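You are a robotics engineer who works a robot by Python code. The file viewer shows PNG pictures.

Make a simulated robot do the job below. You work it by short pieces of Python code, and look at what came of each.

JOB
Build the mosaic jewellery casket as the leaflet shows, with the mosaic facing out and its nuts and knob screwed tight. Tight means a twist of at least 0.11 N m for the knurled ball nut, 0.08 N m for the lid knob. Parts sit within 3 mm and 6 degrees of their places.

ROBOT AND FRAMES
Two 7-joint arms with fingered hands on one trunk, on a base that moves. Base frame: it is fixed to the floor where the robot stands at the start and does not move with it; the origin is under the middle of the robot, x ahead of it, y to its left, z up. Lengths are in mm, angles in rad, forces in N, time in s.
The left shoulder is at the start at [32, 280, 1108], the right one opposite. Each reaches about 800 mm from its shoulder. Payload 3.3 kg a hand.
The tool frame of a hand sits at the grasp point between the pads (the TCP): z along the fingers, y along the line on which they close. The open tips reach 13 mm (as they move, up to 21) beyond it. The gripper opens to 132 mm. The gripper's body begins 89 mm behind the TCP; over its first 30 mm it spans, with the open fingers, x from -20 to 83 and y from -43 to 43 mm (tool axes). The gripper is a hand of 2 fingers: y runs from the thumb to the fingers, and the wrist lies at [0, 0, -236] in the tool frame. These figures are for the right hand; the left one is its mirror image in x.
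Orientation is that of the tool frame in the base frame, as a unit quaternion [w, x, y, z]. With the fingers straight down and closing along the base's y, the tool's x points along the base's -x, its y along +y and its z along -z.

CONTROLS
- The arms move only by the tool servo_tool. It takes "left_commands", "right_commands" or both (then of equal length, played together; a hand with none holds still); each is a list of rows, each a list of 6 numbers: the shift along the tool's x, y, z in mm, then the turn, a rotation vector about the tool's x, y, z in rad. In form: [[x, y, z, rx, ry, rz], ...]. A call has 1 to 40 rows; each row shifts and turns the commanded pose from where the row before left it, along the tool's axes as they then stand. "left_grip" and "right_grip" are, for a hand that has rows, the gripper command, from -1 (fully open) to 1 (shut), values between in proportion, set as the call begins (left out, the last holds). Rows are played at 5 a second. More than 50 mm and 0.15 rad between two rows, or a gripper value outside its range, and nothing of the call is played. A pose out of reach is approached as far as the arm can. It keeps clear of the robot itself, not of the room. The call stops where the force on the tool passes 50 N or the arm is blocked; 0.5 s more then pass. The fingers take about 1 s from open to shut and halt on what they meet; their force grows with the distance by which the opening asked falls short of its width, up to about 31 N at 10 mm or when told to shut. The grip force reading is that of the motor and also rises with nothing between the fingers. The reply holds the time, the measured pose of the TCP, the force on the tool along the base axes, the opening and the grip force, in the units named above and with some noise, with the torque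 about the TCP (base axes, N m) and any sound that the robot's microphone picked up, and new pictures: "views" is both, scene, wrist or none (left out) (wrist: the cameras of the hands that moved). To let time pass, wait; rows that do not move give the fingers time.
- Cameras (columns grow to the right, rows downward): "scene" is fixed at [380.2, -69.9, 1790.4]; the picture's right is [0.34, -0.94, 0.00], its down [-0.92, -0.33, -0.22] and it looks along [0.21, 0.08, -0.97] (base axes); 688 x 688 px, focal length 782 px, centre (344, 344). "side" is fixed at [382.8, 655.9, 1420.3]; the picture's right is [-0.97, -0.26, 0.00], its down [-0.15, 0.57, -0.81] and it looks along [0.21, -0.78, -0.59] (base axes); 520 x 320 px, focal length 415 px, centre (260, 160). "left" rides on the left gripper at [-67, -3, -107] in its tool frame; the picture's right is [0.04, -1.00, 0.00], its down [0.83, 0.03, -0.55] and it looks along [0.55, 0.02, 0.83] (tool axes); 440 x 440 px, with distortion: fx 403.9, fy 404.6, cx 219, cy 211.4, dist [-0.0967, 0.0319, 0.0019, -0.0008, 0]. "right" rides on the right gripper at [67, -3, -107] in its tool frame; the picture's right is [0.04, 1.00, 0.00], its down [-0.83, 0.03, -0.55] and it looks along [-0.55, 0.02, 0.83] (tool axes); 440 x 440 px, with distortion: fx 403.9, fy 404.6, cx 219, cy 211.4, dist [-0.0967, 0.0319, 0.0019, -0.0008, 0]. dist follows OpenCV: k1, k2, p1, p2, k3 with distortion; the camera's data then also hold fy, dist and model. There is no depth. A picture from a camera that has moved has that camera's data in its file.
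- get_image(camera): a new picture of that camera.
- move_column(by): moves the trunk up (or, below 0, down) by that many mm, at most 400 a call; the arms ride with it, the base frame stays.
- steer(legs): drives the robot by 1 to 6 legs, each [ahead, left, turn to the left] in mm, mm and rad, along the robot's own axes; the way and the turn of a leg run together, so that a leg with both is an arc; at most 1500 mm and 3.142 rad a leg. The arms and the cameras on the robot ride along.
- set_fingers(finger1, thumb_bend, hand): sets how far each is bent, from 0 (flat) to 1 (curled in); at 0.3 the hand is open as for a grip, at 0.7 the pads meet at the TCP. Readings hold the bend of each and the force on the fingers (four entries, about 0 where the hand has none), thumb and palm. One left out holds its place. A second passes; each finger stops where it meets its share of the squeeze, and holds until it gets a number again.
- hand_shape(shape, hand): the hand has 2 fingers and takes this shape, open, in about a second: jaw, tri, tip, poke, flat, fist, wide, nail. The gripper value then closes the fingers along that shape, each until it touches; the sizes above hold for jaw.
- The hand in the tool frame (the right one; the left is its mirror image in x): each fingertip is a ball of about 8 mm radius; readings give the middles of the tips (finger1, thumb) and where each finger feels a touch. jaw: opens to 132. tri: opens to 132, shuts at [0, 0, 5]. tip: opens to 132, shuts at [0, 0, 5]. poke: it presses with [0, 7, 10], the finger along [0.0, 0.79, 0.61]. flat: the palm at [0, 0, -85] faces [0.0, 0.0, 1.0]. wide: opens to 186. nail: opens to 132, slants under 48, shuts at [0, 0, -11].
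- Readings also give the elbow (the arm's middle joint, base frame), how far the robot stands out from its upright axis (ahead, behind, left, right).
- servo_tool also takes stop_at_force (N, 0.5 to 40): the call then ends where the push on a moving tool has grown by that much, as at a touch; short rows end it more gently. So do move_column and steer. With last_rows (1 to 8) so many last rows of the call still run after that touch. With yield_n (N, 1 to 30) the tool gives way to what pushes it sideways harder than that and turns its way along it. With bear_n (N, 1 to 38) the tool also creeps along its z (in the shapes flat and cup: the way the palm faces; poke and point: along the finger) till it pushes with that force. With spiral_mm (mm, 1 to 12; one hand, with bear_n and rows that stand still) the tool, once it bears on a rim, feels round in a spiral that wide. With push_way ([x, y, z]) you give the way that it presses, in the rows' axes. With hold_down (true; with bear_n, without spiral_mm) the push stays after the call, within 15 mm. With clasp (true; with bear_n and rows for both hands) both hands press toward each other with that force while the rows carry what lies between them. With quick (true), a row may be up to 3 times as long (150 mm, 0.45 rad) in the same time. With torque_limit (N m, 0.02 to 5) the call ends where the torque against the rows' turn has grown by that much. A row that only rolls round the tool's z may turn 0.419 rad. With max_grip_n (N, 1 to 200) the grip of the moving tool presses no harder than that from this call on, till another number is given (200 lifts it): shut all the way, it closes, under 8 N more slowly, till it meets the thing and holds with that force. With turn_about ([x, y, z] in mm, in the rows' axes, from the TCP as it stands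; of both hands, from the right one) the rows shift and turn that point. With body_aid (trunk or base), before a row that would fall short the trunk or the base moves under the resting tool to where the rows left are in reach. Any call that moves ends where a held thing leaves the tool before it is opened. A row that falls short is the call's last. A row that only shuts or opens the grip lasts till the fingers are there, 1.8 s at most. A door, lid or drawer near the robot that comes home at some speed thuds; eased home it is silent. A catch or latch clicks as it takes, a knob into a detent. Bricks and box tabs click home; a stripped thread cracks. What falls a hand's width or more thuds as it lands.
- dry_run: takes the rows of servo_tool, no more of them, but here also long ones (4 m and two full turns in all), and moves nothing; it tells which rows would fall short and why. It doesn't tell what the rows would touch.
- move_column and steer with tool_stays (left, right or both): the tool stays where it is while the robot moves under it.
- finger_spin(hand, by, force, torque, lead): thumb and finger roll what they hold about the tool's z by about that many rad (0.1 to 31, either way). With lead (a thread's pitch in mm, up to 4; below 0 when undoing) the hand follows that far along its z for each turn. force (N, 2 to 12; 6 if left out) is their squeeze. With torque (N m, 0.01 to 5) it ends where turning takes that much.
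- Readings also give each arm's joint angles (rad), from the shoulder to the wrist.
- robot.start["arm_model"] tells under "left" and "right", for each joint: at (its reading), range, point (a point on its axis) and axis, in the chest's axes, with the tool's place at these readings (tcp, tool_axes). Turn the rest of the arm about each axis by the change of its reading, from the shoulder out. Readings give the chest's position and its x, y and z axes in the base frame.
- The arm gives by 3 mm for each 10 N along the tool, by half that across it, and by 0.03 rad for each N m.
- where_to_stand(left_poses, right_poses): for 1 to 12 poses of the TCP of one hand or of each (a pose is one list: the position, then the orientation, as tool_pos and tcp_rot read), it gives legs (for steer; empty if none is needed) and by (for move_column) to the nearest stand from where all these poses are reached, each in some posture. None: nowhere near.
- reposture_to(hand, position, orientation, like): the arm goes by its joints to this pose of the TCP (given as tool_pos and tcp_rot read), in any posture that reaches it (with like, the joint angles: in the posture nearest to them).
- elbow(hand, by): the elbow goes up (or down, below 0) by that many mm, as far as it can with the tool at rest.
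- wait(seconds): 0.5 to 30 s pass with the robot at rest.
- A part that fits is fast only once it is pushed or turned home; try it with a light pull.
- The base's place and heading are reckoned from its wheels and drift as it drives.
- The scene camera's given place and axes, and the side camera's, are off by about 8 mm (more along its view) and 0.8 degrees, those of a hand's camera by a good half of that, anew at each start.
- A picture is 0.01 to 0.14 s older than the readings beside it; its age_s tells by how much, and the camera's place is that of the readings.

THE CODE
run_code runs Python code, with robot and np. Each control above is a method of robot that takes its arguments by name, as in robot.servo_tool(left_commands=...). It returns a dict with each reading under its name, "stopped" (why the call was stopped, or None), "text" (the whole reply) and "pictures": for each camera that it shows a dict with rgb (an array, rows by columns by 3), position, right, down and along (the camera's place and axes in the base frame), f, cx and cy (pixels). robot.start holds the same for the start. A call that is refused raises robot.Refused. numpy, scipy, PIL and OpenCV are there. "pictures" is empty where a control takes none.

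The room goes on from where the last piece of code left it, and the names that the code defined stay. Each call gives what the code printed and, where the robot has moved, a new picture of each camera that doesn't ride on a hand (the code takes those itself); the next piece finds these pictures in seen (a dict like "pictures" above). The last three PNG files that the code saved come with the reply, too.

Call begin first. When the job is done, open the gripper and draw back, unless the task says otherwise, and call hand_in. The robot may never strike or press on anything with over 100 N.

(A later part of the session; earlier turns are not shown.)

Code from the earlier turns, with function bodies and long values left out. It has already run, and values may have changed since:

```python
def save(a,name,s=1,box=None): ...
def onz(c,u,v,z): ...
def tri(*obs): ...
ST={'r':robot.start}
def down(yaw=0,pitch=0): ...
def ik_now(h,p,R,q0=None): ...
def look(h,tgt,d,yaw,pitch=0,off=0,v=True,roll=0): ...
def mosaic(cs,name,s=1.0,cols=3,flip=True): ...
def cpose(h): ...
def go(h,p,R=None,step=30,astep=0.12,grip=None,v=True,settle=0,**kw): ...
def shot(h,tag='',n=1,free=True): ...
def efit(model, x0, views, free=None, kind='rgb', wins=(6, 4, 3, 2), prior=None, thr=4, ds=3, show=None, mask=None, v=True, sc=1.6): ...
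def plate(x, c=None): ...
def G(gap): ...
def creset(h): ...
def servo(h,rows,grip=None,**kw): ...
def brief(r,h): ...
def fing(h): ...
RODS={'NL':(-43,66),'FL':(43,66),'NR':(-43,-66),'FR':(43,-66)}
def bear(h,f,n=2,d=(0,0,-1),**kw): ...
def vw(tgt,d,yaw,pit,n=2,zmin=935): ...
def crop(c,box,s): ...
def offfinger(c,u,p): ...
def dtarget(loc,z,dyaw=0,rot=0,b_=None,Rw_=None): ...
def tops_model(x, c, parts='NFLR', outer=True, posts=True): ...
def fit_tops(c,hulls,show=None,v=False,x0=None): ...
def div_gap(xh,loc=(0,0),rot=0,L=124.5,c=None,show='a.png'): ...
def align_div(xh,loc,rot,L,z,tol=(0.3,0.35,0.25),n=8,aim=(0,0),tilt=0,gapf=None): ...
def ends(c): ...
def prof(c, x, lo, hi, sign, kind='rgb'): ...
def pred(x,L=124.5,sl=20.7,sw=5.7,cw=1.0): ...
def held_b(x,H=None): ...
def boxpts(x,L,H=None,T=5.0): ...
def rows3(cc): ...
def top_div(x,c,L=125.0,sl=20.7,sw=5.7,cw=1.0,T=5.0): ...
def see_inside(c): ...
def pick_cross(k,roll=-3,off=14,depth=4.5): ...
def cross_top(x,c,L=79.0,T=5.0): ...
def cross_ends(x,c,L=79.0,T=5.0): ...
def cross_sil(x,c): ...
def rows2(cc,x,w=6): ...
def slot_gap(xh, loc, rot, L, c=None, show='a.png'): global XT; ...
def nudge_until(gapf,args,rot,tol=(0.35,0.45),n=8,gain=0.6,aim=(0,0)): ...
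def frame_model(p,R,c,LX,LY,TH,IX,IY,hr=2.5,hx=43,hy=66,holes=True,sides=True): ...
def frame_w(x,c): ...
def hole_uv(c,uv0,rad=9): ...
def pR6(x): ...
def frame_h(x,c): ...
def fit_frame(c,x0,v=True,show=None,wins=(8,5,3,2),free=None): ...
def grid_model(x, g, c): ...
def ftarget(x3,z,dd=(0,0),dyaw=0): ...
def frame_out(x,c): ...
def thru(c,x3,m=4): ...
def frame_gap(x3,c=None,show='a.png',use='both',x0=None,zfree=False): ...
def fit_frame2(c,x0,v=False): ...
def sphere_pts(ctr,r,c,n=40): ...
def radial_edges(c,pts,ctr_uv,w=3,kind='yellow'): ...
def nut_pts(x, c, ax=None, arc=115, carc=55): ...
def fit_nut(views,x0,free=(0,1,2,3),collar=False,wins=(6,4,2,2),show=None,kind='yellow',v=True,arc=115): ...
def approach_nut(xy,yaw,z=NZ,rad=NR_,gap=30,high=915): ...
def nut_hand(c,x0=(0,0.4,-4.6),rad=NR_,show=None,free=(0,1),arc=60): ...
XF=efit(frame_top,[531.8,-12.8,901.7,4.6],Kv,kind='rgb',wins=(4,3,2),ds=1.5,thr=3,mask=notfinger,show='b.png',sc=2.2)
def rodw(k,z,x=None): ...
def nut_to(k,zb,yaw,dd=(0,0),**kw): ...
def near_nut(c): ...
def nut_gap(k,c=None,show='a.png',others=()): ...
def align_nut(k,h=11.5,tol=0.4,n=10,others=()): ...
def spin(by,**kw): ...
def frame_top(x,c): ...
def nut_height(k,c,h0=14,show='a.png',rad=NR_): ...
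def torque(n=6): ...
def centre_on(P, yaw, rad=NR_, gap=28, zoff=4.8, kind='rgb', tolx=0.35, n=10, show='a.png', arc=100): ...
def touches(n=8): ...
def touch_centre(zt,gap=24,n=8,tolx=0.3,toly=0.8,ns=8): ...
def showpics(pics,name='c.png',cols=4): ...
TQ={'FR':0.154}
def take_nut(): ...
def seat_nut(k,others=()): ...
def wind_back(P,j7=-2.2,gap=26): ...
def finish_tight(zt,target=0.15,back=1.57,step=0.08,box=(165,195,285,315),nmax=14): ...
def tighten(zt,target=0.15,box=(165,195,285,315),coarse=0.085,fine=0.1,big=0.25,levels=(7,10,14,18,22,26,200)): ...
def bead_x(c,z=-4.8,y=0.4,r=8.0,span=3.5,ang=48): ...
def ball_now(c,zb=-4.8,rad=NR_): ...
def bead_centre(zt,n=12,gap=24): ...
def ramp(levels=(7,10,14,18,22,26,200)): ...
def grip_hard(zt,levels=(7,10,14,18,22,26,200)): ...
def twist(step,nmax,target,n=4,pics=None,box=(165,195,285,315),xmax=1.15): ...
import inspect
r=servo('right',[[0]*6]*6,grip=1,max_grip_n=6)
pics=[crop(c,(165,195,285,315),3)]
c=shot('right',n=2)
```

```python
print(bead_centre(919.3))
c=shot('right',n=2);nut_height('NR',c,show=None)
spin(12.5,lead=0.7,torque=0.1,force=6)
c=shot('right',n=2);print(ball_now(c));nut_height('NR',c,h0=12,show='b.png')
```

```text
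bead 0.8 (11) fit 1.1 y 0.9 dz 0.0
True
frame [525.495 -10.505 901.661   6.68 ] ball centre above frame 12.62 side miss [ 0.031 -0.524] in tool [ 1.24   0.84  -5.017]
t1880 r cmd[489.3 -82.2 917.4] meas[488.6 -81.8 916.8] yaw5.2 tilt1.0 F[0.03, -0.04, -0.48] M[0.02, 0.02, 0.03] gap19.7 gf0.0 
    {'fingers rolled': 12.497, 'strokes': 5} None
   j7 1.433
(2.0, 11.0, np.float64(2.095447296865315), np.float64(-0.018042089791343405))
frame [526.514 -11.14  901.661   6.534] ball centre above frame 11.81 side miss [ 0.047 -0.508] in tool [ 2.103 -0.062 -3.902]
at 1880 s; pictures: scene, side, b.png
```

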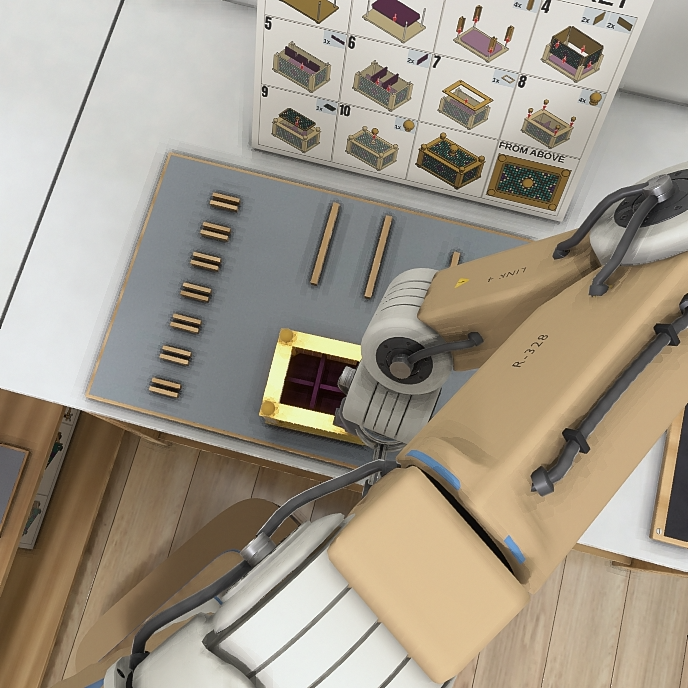

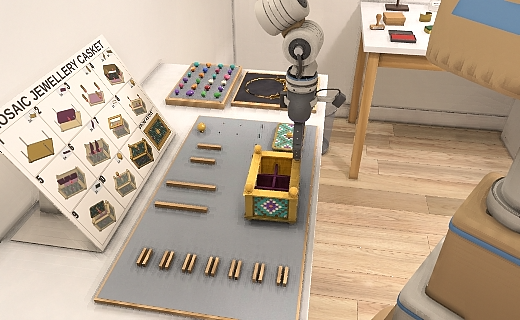

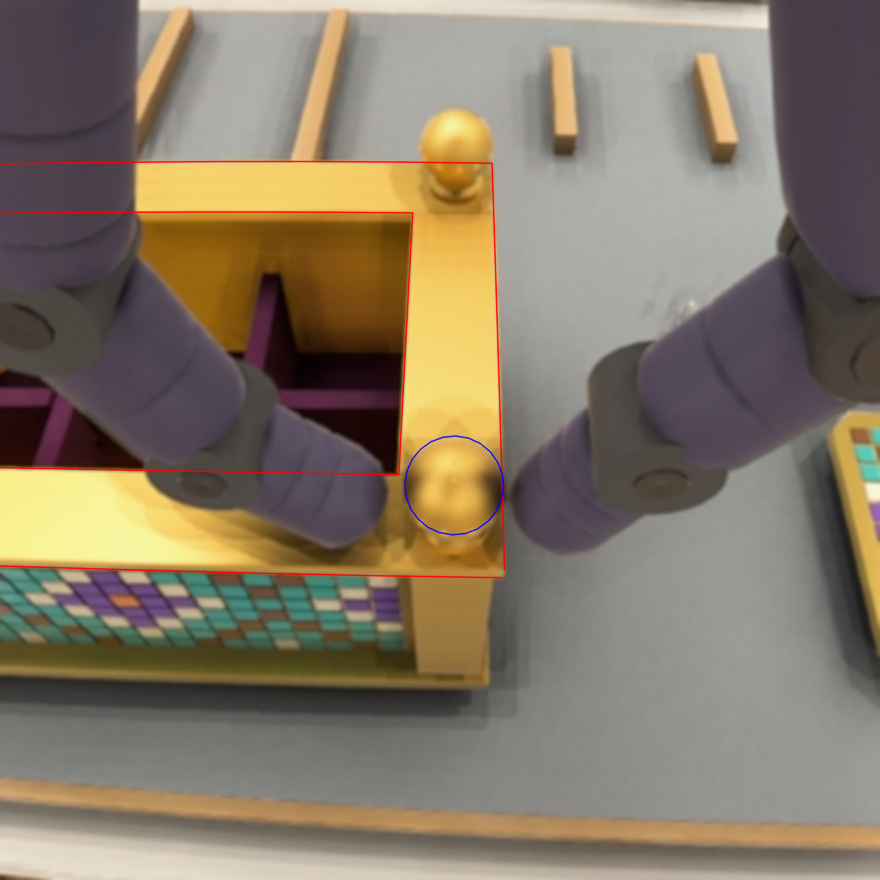

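```python
wind_back([490.2,-82.0,917.6],j7=-2.6)
log=tighten(917.5)
```

```text
t1884 r cmd[490.5 -81.3 917.4] meas[490.4 -81.1 916.5] yaw-124.1 tilt0.2 F[-0.19, -0.24, 0.27] M[-0.01, 0.02, -0.02] gap26.4 gf0.1  j7 -2.604
  bead 1.8 (10) fit 2.0 y 0.9 dz -0.7
  bead 1.1 (13) fit 1.2 y -0.1 dz 0.5
  grip 14 bead 2.0 F [ 0.842 -2.703 -0.097] gap 10.3
  bead 2.1 (14) fit 2.0 y -0.2 dz 0.1
  bead 1.1 (12) fit 1.1 y 0.2 dz 0.4
  grip 200 bead 1.4 F [-0.195 -2.018  0.27 ] gap 12.2
  0.25 rad  torque 0.000 (n=3) F tool [ 2.4 -0.2 -0.2] bead 1.3 (12) gap 12.3 
  0.50 rad  torque 0.020 (n=3) F tool [ 1.9 -1.3  0.1] bead 1.3 (10) gap 12.3 
  0.75 rad  torque 0.017 (n=3) F tool [ 1.7 -2.1 -0.2] bead 1.5 (12) gap 12.2 
  1.00 rad  torque 0.020 (n=3) F tool [ 2.9 -1.7  0.4] bead 1.3 (10) gap 12.3 
  1.25 rad  torque 0.013 (n=3) F tool [ 2.  -1.6 -0.3] bead 1.4 (13) gap 12.3 
  1.50 rad  torque 0.023 (n=3) F tool [ 1.4 -2.1  0.5] bead 1.4 (10) gap 12.2 
  1.75 rad  torque 0.017 (n=3) F tool [ 2.9 -2.4 -0.5] bead 1.4 (11) gap 12.2 
  2.00 rad  torque 0.020 (n=3) F tool [ 1.7 -2.8 -0.1] bead 1.4 (12) gap 12.2 
  2.25 rad  torque 0.020 (n=3) F tool [-0.2 -3.3 -0.3] bead 1.5 (11) gap 12.2 
  2.50 rad  torque 0.033 (n=3) F tool [1.3 1.  0.1] bead 1.4 (10) gap 12.2 
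  2.75 rad  torque 0.030 (n=3) F tool [ 1.3  1.9 -0.1] bead 1.4 (10) gap 12.2 
  3.00 rad  torque 0.003 (n=3) F tool [1.8 0.5 0. ] bead 1.4 (13) gap 12.2 
  3.25 rad  torque 0.017 (n=3) F tool [ 1.9 -1.6  0.1] bead 1.4 (12) gap 12.2 
  3.50 rad  torque 0.020 (n=3) F tool [0.3 2.9 0.1] bead 1.4 (11) gap 12.2 
  3.75 rad  torque 0.040 (n=3) F tool [ 1.3  0.3 -0.3] bead 1.4 (12) gap 12.2 
  4.00 rad  torque 0.027 (n=3) F tool [ 1.9 -0.4  0.1] bead 1.4 (12) gap 12.2 
  4.25 rad  torque 0.030 (n=3) F tool [ 1.5 -1.3  0.3] bead 1.4 (12) gap 12.2 
  4.50 rad  torque 0.070 (n=9) F tool [ 2.6  0.5 -0. ] bead 1.2 (10) gap 12.2 
  4.75 rad  torque 0.059 (n=9) F tool [ 0.9 -1.1 -0.2] bead 1.4 (10) gap 12.2 
  5.00 rad  torque 0.083 (n=9) F tool [ 3.1  0.4 -0.2] bead 1.0 (10) gap 11.6 
  5.25 rad  torque 0.108 (n=9) F tool [-0.   1.8 -1. ] bead -0.1 (9) gap 12.0
at 1955 s; pictures: scene, side, c.png
```

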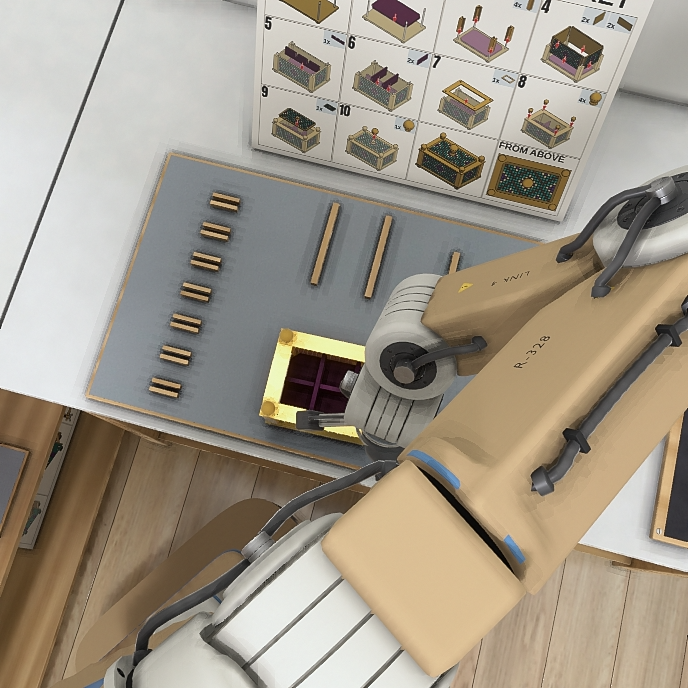

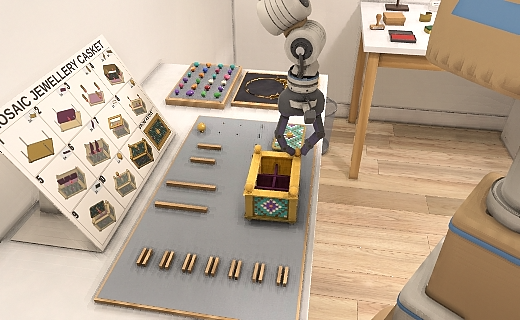

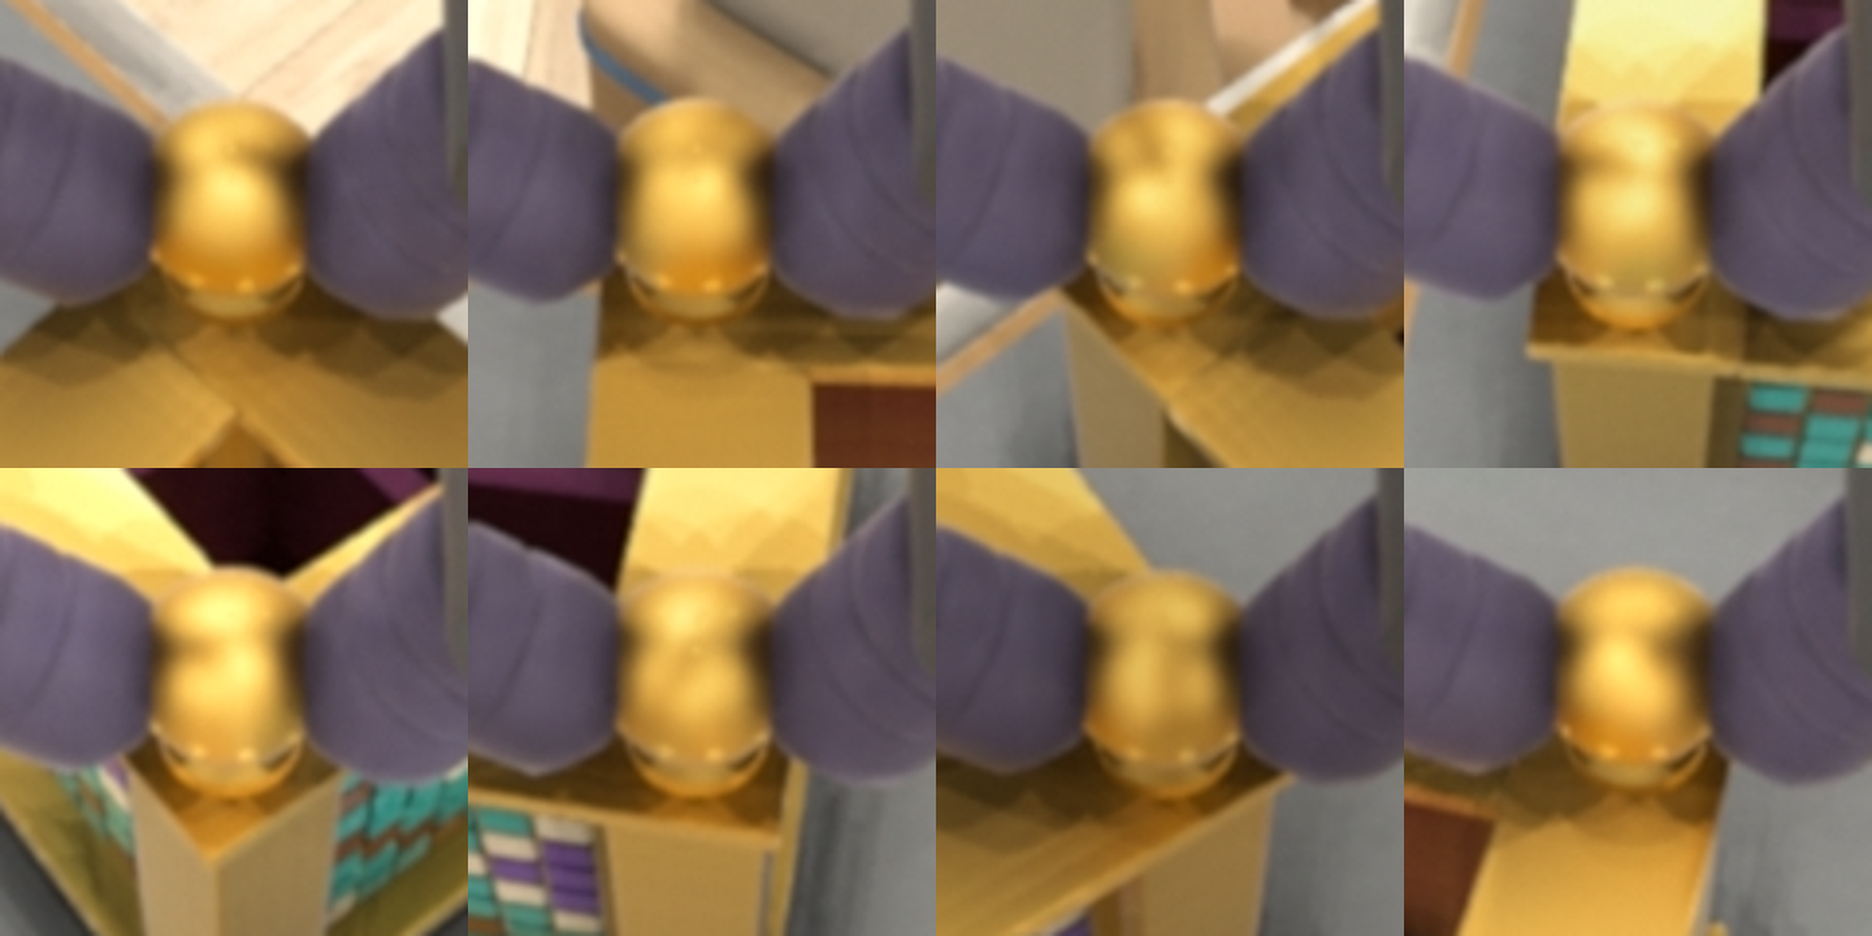

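```python
p,R=cpose('right');print(p)
wind_back([p[0],p[1],917.6],j7=-0.6)
log=tighten(917.5,big=0.15)
```

```text
[489.903 -82.589 917.105]
t1959 r cmd[490.8 -82.6 918.2] meas[491.7 -82.1 918.6] yaw120.9 tilt0.3 F[0.27, 0.24, 0.09] M[0.01, -0.03, 0.02] gap27.8 gf0.1  j7 -0.614
  bead 0.2 (12) fit 0.4 y 0.9 dz 1.0
  bead 0.2 (13) fit 0.4 y 0.9 dz 0.9
  bead 0.8 (14) fit 1.0 y 0.7 dz 0.3
  grip 200 bead 1.1 F [ 0.602 -2.4    0.068] gap 12.1
  0.15 rad  torque 0.089 (n=9) F tool [-1.8 -2.9  0.3] bead 1.1 (11) gap 11.8 
  0.10 rad  torque 0.092 (n=4) F tool [-2.3 -1.5  0.3] bead 1.3 (11) gap 11.8 
  0.20 rad  torque 0.103 (n=4) F tool [-2.1 -1.8  0.1] bead 1.3 (13) gap 11.8 
  0.30 rad  torque 0.117 (n=4) F tool [-1.2 -2.4  0. ] bead 1.3 (10) gap 11.8 
  0.40 rad  torque 0.121 (n=12) F tool [-1.5 -2.2  0.1] bead 1.2 (10) gap 12.2 
  0.50 rad  torque 0.132 (n=12) F tool [-1.9 -3.6  0.1] bead 1.4 (12) gap 12.3 
  0.60 rad  torque 0.142 (n=12) F tool [-2.7 -3.7  0. ] bead 1.4 (12) gap 12.3 
  0.70 rad  torque 0.158 (n=12) F tool [-2.9 -1.1  0.1] bead 1.6 (11) gap 12.3
at 1996 s; pictures: scene, side, c.png
```

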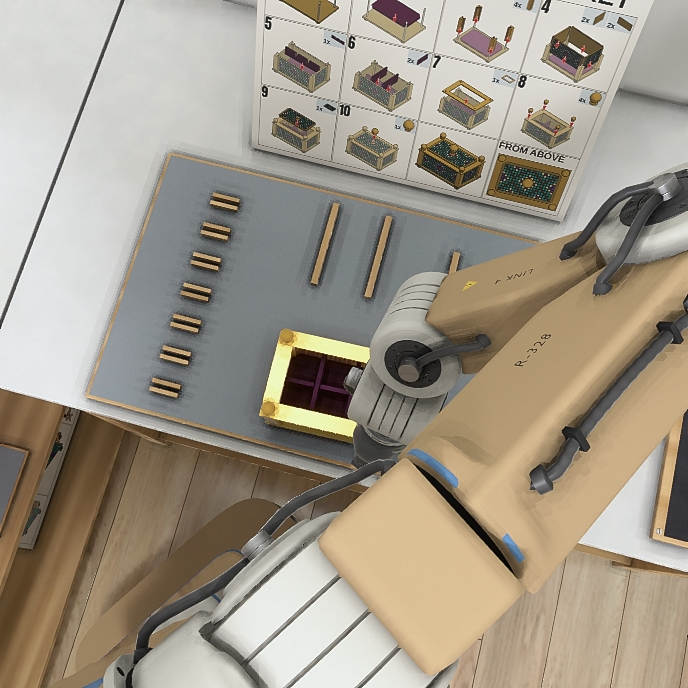

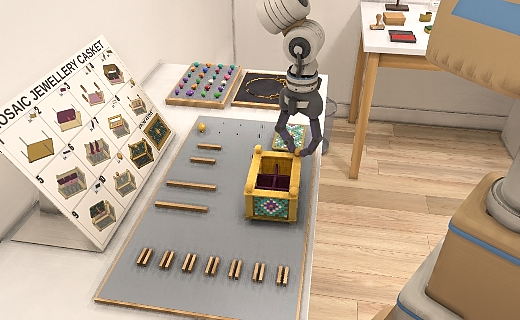

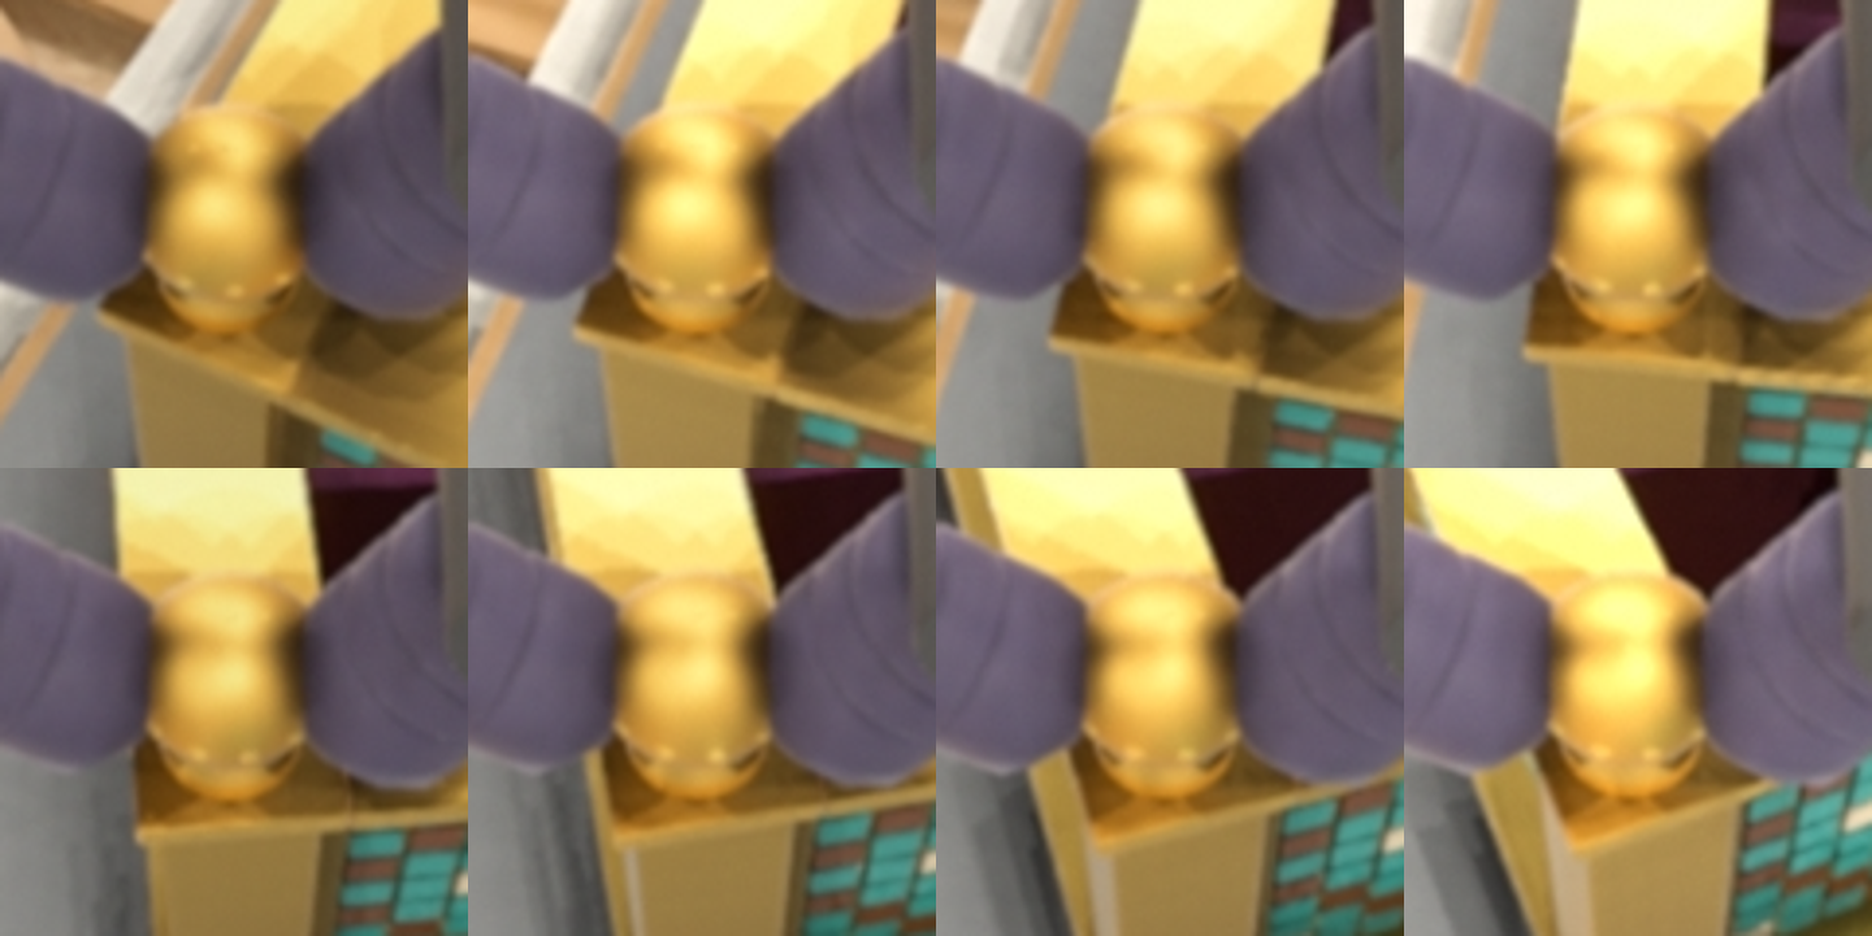

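```python
TQ['NR']=0.158
servo('right',[[0]*6]*3,grip=G(26),max_grip_n=4);creset('right')
print(torque(6))
p,R=cpose('right');go('right',p+[0,0,50],step=10)
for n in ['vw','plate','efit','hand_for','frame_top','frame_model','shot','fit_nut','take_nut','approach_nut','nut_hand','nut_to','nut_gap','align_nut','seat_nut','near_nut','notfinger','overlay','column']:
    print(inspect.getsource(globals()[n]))
```

```text
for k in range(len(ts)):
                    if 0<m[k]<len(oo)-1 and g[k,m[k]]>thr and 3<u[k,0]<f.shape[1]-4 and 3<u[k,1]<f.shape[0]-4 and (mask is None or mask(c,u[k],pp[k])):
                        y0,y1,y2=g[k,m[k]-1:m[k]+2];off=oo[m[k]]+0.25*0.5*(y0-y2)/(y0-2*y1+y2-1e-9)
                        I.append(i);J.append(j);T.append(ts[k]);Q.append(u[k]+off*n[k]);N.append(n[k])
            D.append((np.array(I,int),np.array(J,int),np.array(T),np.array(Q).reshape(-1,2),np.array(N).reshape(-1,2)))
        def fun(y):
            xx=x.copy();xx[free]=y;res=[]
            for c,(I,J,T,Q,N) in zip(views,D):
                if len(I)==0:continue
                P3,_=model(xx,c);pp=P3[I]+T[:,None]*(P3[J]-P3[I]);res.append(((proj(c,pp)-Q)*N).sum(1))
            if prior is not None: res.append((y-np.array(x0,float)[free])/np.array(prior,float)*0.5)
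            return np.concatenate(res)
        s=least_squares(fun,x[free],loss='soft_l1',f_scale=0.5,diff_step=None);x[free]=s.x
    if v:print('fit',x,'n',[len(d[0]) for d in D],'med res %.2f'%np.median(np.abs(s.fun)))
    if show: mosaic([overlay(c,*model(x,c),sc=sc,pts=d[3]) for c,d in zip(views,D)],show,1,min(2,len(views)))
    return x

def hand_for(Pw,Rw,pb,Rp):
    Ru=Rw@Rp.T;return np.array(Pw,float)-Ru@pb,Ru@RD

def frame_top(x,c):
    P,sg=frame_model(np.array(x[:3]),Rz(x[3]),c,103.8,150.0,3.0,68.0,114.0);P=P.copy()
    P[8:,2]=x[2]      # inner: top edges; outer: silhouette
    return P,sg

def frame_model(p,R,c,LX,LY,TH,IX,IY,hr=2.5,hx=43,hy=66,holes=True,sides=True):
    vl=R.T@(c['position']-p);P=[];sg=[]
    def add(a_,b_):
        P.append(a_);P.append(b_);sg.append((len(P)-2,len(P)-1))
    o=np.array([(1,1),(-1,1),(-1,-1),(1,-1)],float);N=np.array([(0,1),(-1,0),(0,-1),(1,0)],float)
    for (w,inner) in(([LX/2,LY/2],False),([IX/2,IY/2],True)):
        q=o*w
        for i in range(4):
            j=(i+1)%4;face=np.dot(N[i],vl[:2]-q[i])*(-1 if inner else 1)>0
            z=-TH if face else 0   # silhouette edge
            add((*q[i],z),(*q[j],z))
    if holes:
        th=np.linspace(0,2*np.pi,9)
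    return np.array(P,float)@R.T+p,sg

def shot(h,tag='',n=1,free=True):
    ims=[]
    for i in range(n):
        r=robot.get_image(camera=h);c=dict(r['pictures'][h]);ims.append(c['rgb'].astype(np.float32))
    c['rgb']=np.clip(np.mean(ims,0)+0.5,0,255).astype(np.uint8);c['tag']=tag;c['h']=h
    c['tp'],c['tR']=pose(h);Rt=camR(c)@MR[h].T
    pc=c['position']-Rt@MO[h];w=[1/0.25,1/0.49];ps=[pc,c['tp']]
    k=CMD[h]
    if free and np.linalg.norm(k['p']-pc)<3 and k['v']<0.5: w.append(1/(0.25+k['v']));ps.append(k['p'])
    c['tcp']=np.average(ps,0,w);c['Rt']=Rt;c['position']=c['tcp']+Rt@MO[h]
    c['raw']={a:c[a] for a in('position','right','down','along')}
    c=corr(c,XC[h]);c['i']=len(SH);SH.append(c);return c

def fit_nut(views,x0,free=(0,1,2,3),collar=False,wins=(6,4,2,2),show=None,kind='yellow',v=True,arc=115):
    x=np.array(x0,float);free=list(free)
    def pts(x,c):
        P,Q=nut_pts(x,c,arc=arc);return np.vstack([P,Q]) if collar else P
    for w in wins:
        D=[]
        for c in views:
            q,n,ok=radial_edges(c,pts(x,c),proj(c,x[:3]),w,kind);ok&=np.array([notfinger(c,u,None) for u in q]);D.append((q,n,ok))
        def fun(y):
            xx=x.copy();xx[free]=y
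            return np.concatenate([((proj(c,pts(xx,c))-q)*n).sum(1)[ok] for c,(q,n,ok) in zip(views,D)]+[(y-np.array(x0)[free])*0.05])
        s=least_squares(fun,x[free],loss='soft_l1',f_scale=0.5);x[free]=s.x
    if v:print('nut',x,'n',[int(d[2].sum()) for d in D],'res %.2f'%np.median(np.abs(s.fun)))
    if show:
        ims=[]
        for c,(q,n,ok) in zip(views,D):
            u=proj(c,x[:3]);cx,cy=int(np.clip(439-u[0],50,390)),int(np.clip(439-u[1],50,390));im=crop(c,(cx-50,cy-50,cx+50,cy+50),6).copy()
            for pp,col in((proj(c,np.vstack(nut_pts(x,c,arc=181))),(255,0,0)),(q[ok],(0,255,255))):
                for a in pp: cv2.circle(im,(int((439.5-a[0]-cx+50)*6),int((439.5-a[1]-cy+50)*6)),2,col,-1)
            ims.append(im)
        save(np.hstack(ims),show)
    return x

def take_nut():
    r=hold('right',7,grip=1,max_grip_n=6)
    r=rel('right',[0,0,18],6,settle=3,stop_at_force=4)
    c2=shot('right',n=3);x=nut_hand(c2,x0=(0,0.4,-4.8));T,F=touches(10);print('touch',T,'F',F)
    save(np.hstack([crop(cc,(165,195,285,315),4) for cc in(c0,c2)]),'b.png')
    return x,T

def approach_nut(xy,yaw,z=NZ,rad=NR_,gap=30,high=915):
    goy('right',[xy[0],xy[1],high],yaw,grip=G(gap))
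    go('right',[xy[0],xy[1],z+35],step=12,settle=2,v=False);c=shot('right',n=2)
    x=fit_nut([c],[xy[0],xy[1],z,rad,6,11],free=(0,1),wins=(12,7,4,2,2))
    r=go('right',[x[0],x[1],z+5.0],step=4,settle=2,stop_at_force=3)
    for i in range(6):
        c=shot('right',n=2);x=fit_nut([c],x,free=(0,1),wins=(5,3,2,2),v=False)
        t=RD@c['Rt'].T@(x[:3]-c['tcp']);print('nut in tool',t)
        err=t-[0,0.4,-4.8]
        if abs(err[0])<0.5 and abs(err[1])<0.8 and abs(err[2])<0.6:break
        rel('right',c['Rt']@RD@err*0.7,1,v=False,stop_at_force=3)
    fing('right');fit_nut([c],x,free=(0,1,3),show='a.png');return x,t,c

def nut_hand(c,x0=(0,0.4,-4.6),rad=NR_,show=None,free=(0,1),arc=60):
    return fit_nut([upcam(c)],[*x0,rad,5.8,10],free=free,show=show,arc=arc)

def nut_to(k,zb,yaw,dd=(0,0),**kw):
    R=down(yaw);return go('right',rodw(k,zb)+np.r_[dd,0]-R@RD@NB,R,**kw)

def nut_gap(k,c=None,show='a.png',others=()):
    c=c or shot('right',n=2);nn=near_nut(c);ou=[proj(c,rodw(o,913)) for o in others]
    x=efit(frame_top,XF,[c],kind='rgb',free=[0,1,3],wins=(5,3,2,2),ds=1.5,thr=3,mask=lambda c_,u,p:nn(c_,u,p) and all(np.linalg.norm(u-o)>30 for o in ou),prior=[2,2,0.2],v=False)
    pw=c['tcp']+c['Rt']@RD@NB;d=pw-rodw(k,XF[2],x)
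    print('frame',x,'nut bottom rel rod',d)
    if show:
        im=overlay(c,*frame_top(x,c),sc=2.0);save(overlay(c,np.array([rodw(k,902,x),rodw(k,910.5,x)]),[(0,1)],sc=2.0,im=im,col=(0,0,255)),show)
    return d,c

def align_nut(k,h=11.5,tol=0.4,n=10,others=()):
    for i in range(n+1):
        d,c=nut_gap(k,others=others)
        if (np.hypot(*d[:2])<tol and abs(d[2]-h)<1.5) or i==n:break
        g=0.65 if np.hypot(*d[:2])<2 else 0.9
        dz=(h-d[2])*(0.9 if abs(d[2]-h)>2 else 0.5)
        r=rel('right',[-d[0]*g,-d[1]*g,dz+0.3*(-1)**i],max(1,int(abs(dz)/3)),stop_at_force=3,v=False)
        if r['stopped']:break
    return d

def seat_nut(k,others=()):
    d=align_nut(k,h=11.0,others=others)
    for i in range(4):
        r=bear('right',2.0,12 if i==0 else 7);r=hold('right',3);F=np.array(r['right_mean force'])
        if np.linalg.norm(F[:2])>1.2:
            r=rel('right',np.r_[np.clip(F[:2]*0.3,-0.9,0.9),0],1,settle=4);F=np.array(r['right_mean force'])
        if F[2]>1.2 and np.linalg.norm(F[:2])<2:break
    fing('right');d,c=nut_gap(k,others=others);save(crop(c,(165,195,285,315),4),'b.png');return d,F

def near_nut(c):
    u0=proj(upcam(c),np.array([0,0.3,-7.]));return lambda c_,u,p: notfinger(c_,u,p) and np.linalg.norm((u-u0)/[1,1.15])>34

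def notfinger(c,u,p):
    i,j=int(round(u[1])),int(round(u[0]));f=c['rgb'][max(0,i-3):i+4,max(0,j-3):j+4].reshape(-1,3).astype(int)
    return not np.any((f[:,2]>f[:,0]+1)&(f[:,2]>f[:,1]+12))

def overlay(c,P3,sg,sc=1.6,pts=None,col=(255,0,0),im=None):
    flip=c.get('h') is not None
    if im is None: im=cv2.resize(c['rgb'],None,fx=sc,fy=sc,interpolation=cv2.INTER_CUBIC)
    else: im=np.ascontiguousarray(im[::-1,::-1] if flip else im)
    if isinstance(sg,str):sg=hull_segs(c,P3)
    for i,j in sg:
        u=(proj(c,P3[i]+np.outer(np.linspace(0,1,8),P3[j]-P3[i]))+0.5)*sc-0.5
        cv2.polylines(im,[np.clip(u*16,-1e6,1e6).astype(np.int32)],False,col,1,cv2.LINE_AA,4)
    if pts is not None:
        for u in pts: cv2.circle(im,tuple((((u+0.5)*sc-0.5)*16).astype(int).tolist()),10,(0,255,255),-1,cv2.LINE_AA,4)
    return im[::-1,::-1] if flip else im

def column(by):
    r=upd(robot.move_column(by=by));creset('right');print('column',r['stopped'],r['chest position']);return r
at 2001 s; pictures: scene, side
```

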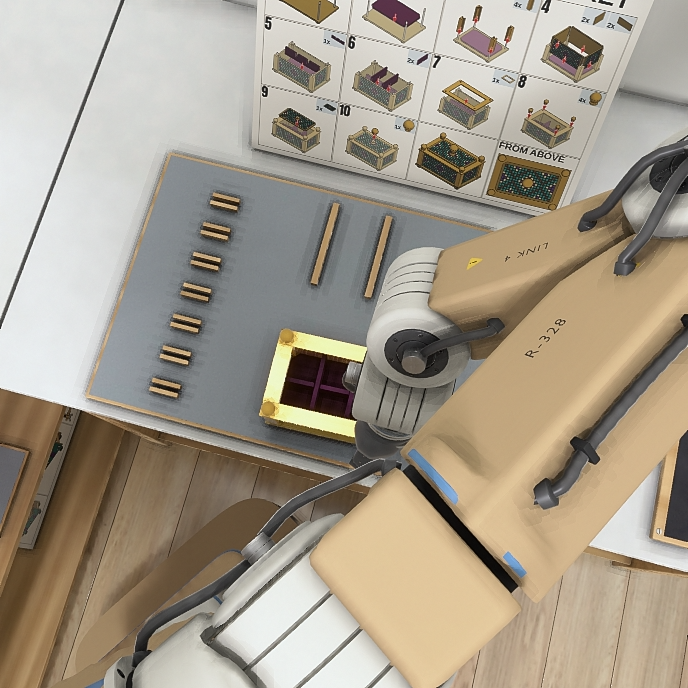

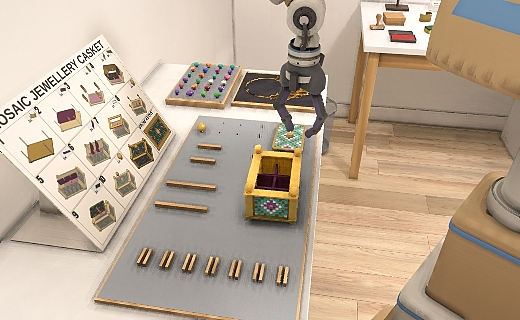

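```python
print(brief(ST['r'],'right'),ST['r']['right_joint angles'])
```

```text
t2001 r cmd[489.7 -84.4 968.2] meas[489.7 -85.2 968.2] yaw72.0 tilt0.4 F[0.1, -1.3, 0.4] M[-0.01, -0.01, -0.03] gap27.6 gf0.0  [-0.007, 1.674, -0.925, 2.447, -0.784, -0.576, 0.38]
at 2001 s; pictures: none, as the robot has not moved
```

```python
go('right',[500,-120,1000],step=20,grip=G(120),v=False)
LV=[]
for (yaw,pit,d) in [(5,-10,200),(95,-10,200),(185,-10,210),(5,20,190),(95,20,200)]:
    c=vw([537,-240,845],d,yaw,pit,zmin=900)
    if c is not None: LV.append(c);print(yaw,pit,c['tcp'],ST['r']['right_joint angles'])
mosaic(LV,'a.png',1.4,3)
```

```text
+ {'right hand out of reach, approached as far as the arm can': 'row 2 (row 2: joint 4 at its end (1 is at the shoulder); short by 17.0 mm and 0.14 rad)'}
   (tracking reset) [ 54.159 113.552 -61.53 ] [ 0.085 -0.134 -1.035]
5 -10 [ 492.716 -135.05  1003.923] [-0.513, 2.107, -0.998, 2.515, -0.005, -0.466, 0.218]
95 -10 [ 546.917 -337.929 1066.553] [-0.339, 2.208, -1.845, 2.176, 0.431, -0.023, -0.737]
185 -10 [ 641.242 -230.201 1077.662] [-0.445, 2.335, -1.548, 2.149, 0.52, 0.01, -2.073]
no ik [ 351.486 -256.23   979.414] 86.32378447600978
95 20 [ 554.419 -434.937  987.419] [1.452, 2.271, -2.569, 0.96, -0.621, 0.956, -1.637]
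at 2014 s; pictures: scene, side, a.png
```

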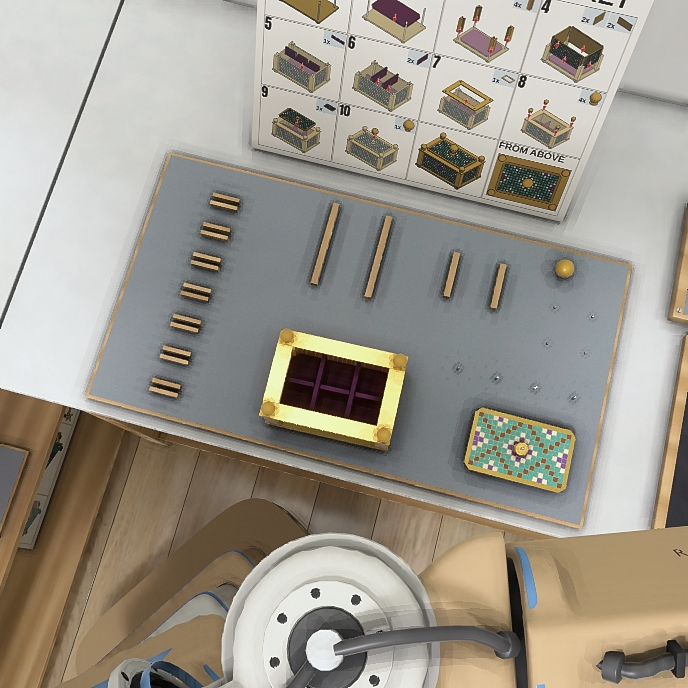

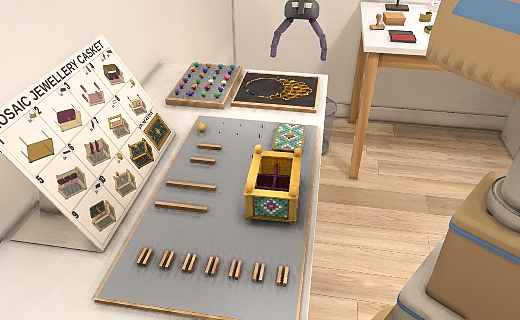

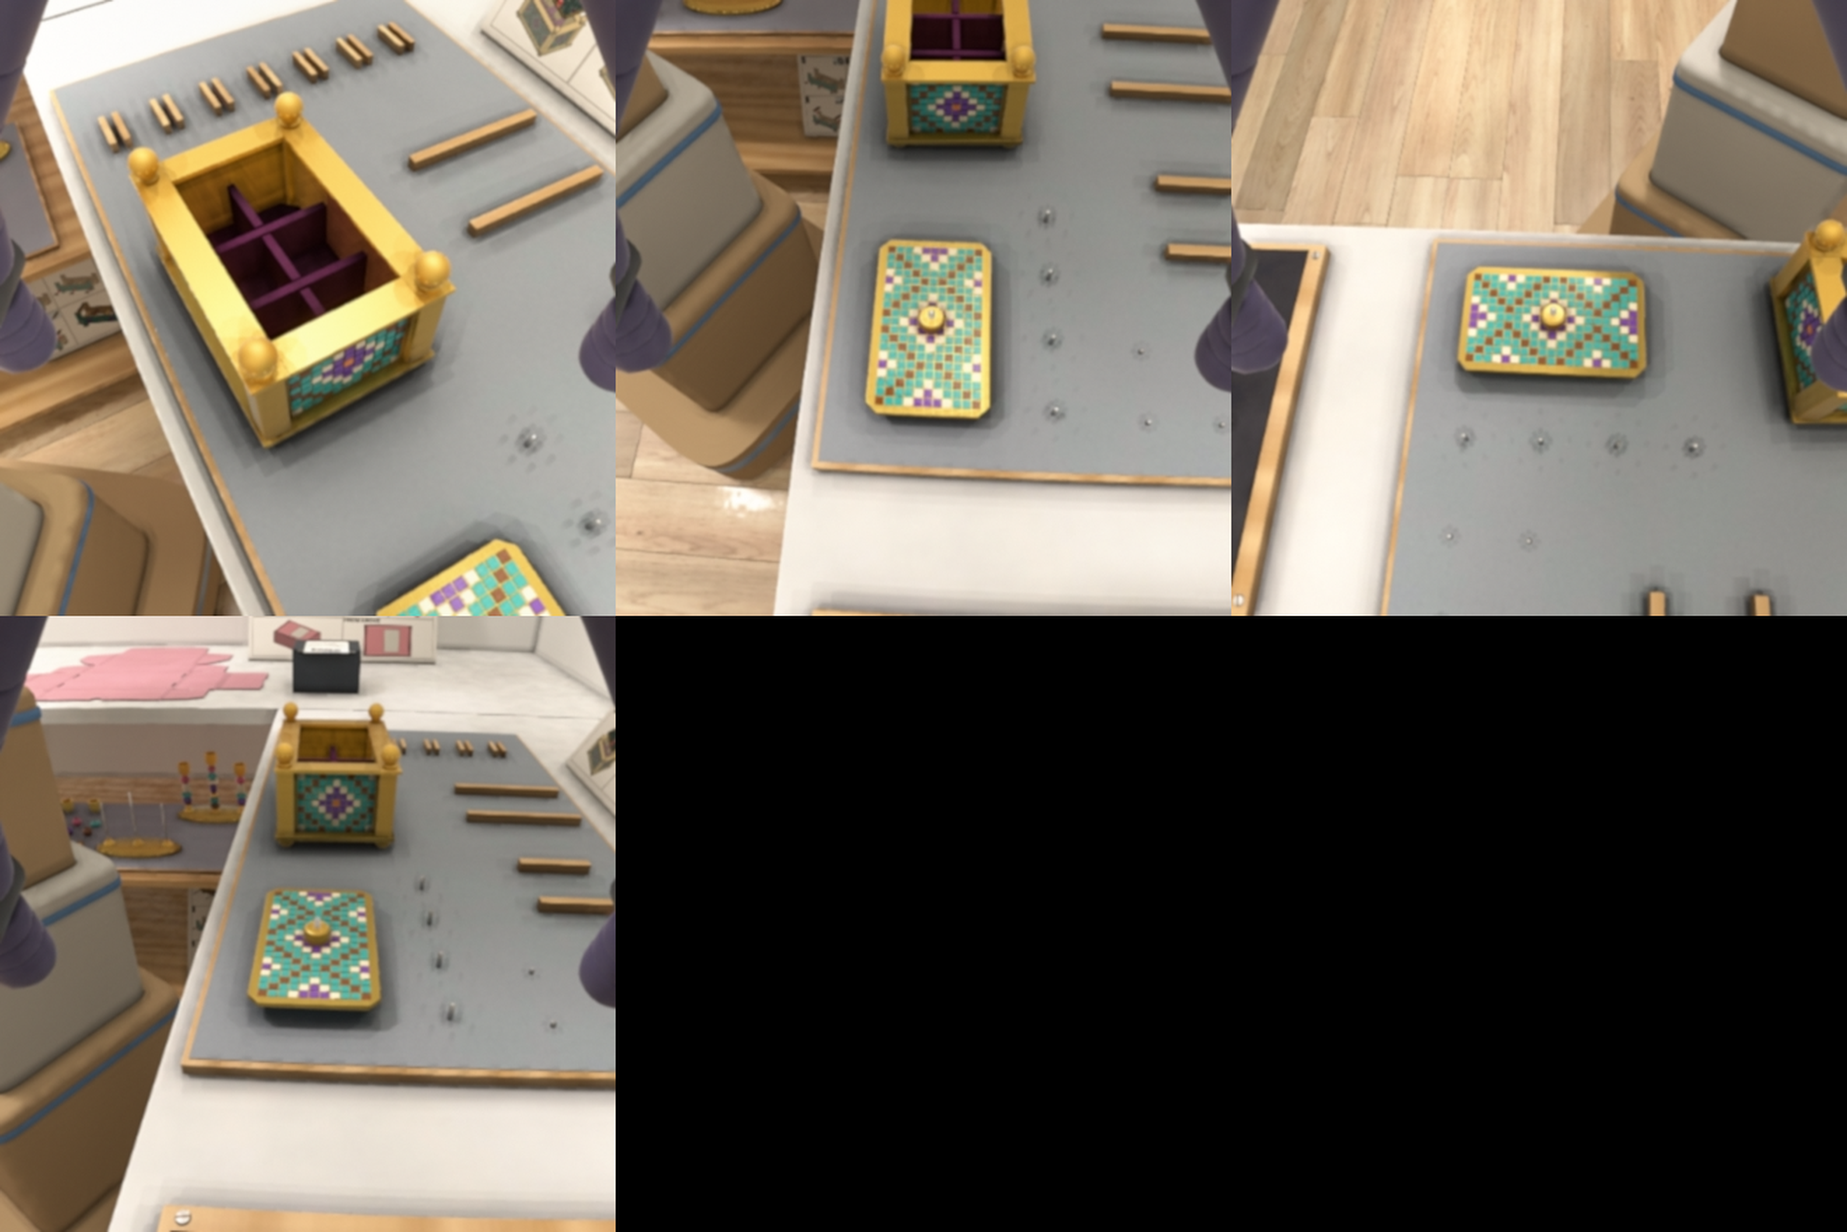

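```python
def px(c,X,Y,s=1.4,off=(0,0)): return np.array([439-(X-off[0])/s,439-(Y-off[1])/s])
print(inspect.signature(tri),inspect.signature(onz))
us=[px(LV[1],931,318,off=(616,0)),px(LV[2],1553,315,off=(1232,0)),px(LV[3],317,929,off=(0,616))]
print([onz(c,u,853) for c,u in zip(LV[1:],us)])
c=vw([505,-240,842],170,95,40,zmin=880)
if c is not None: LV.append(c);print(c['tcp']);save(crop(c,(0,0,440,440),2.4),'a.png')
```

```text
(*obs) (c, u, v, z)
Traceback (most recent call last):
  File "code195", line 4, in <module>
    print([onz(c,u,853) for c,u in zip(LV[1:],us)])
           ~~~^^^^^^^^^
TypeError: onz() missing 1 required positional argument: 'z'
at 2014 s; pictures: none, as the robot has not moved
```

```python
print([onz(c,*u,853) for c,u in zip(LV[1:],us)]);PL=tri(*[(c,*u) for c,u in zip(LV[1:],us)]);print(PL)
c=vw([500,-240,842],170,95,40,zmin=880)
if c is not None: LV.append(c);print(c['tcp']);save(crop(c,(0,0,440,440),2.4),'a.png')
```

```text
[array([ 534.554, -240.319,  853.   ]), array([ 534.985, -240.335,  853.   ]), array([ 535.573, -239.288,  853.   ])]
(array([ 535.165, -240.381,  853.618]), [0.6, 0.1, 0.5])
no ik [ 517.257 -437.244  897.78 ] 246.6206578120961
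at 2014 s; pictures: none, as the robot has not moved
```

```python
XL=efit(plate,[535.2,-240.4,847,5,78,126,4,6],LV[1:],kind='yellow',wins=(8,5,3,2,2),prior=[5,5,3,5,5,5,2,2],show='a.png',sc=2)
for yaw in (60,95,130,185,230,275):
  for pit in (30,40,50):
    for d in (150,200):
        p,R=look('right',[535,-240,842],d,yaw,pit)
        q,e,mg,el=ik_now('right',p,R,ST['r']['right_joint angles'])
        if e<1: print(yaw,pit,d,p,mg,el)
```

```text
fit [ 535.082 -242.625  846.52     4.587   75.409  116.48     2.618    6.951] n [121, 118, 93] med res 0.23
230 30 150 [ 640.335 -114.467  920.594] 0.14944007162036343 [ 160.349 -524.355  -71.982]
230 30 200 [674.774 -73.423 947.395] 0.11401038275651576 [ 212.409 -488.65   -59.99 ]
at 2014 s; pictures: a.png
```

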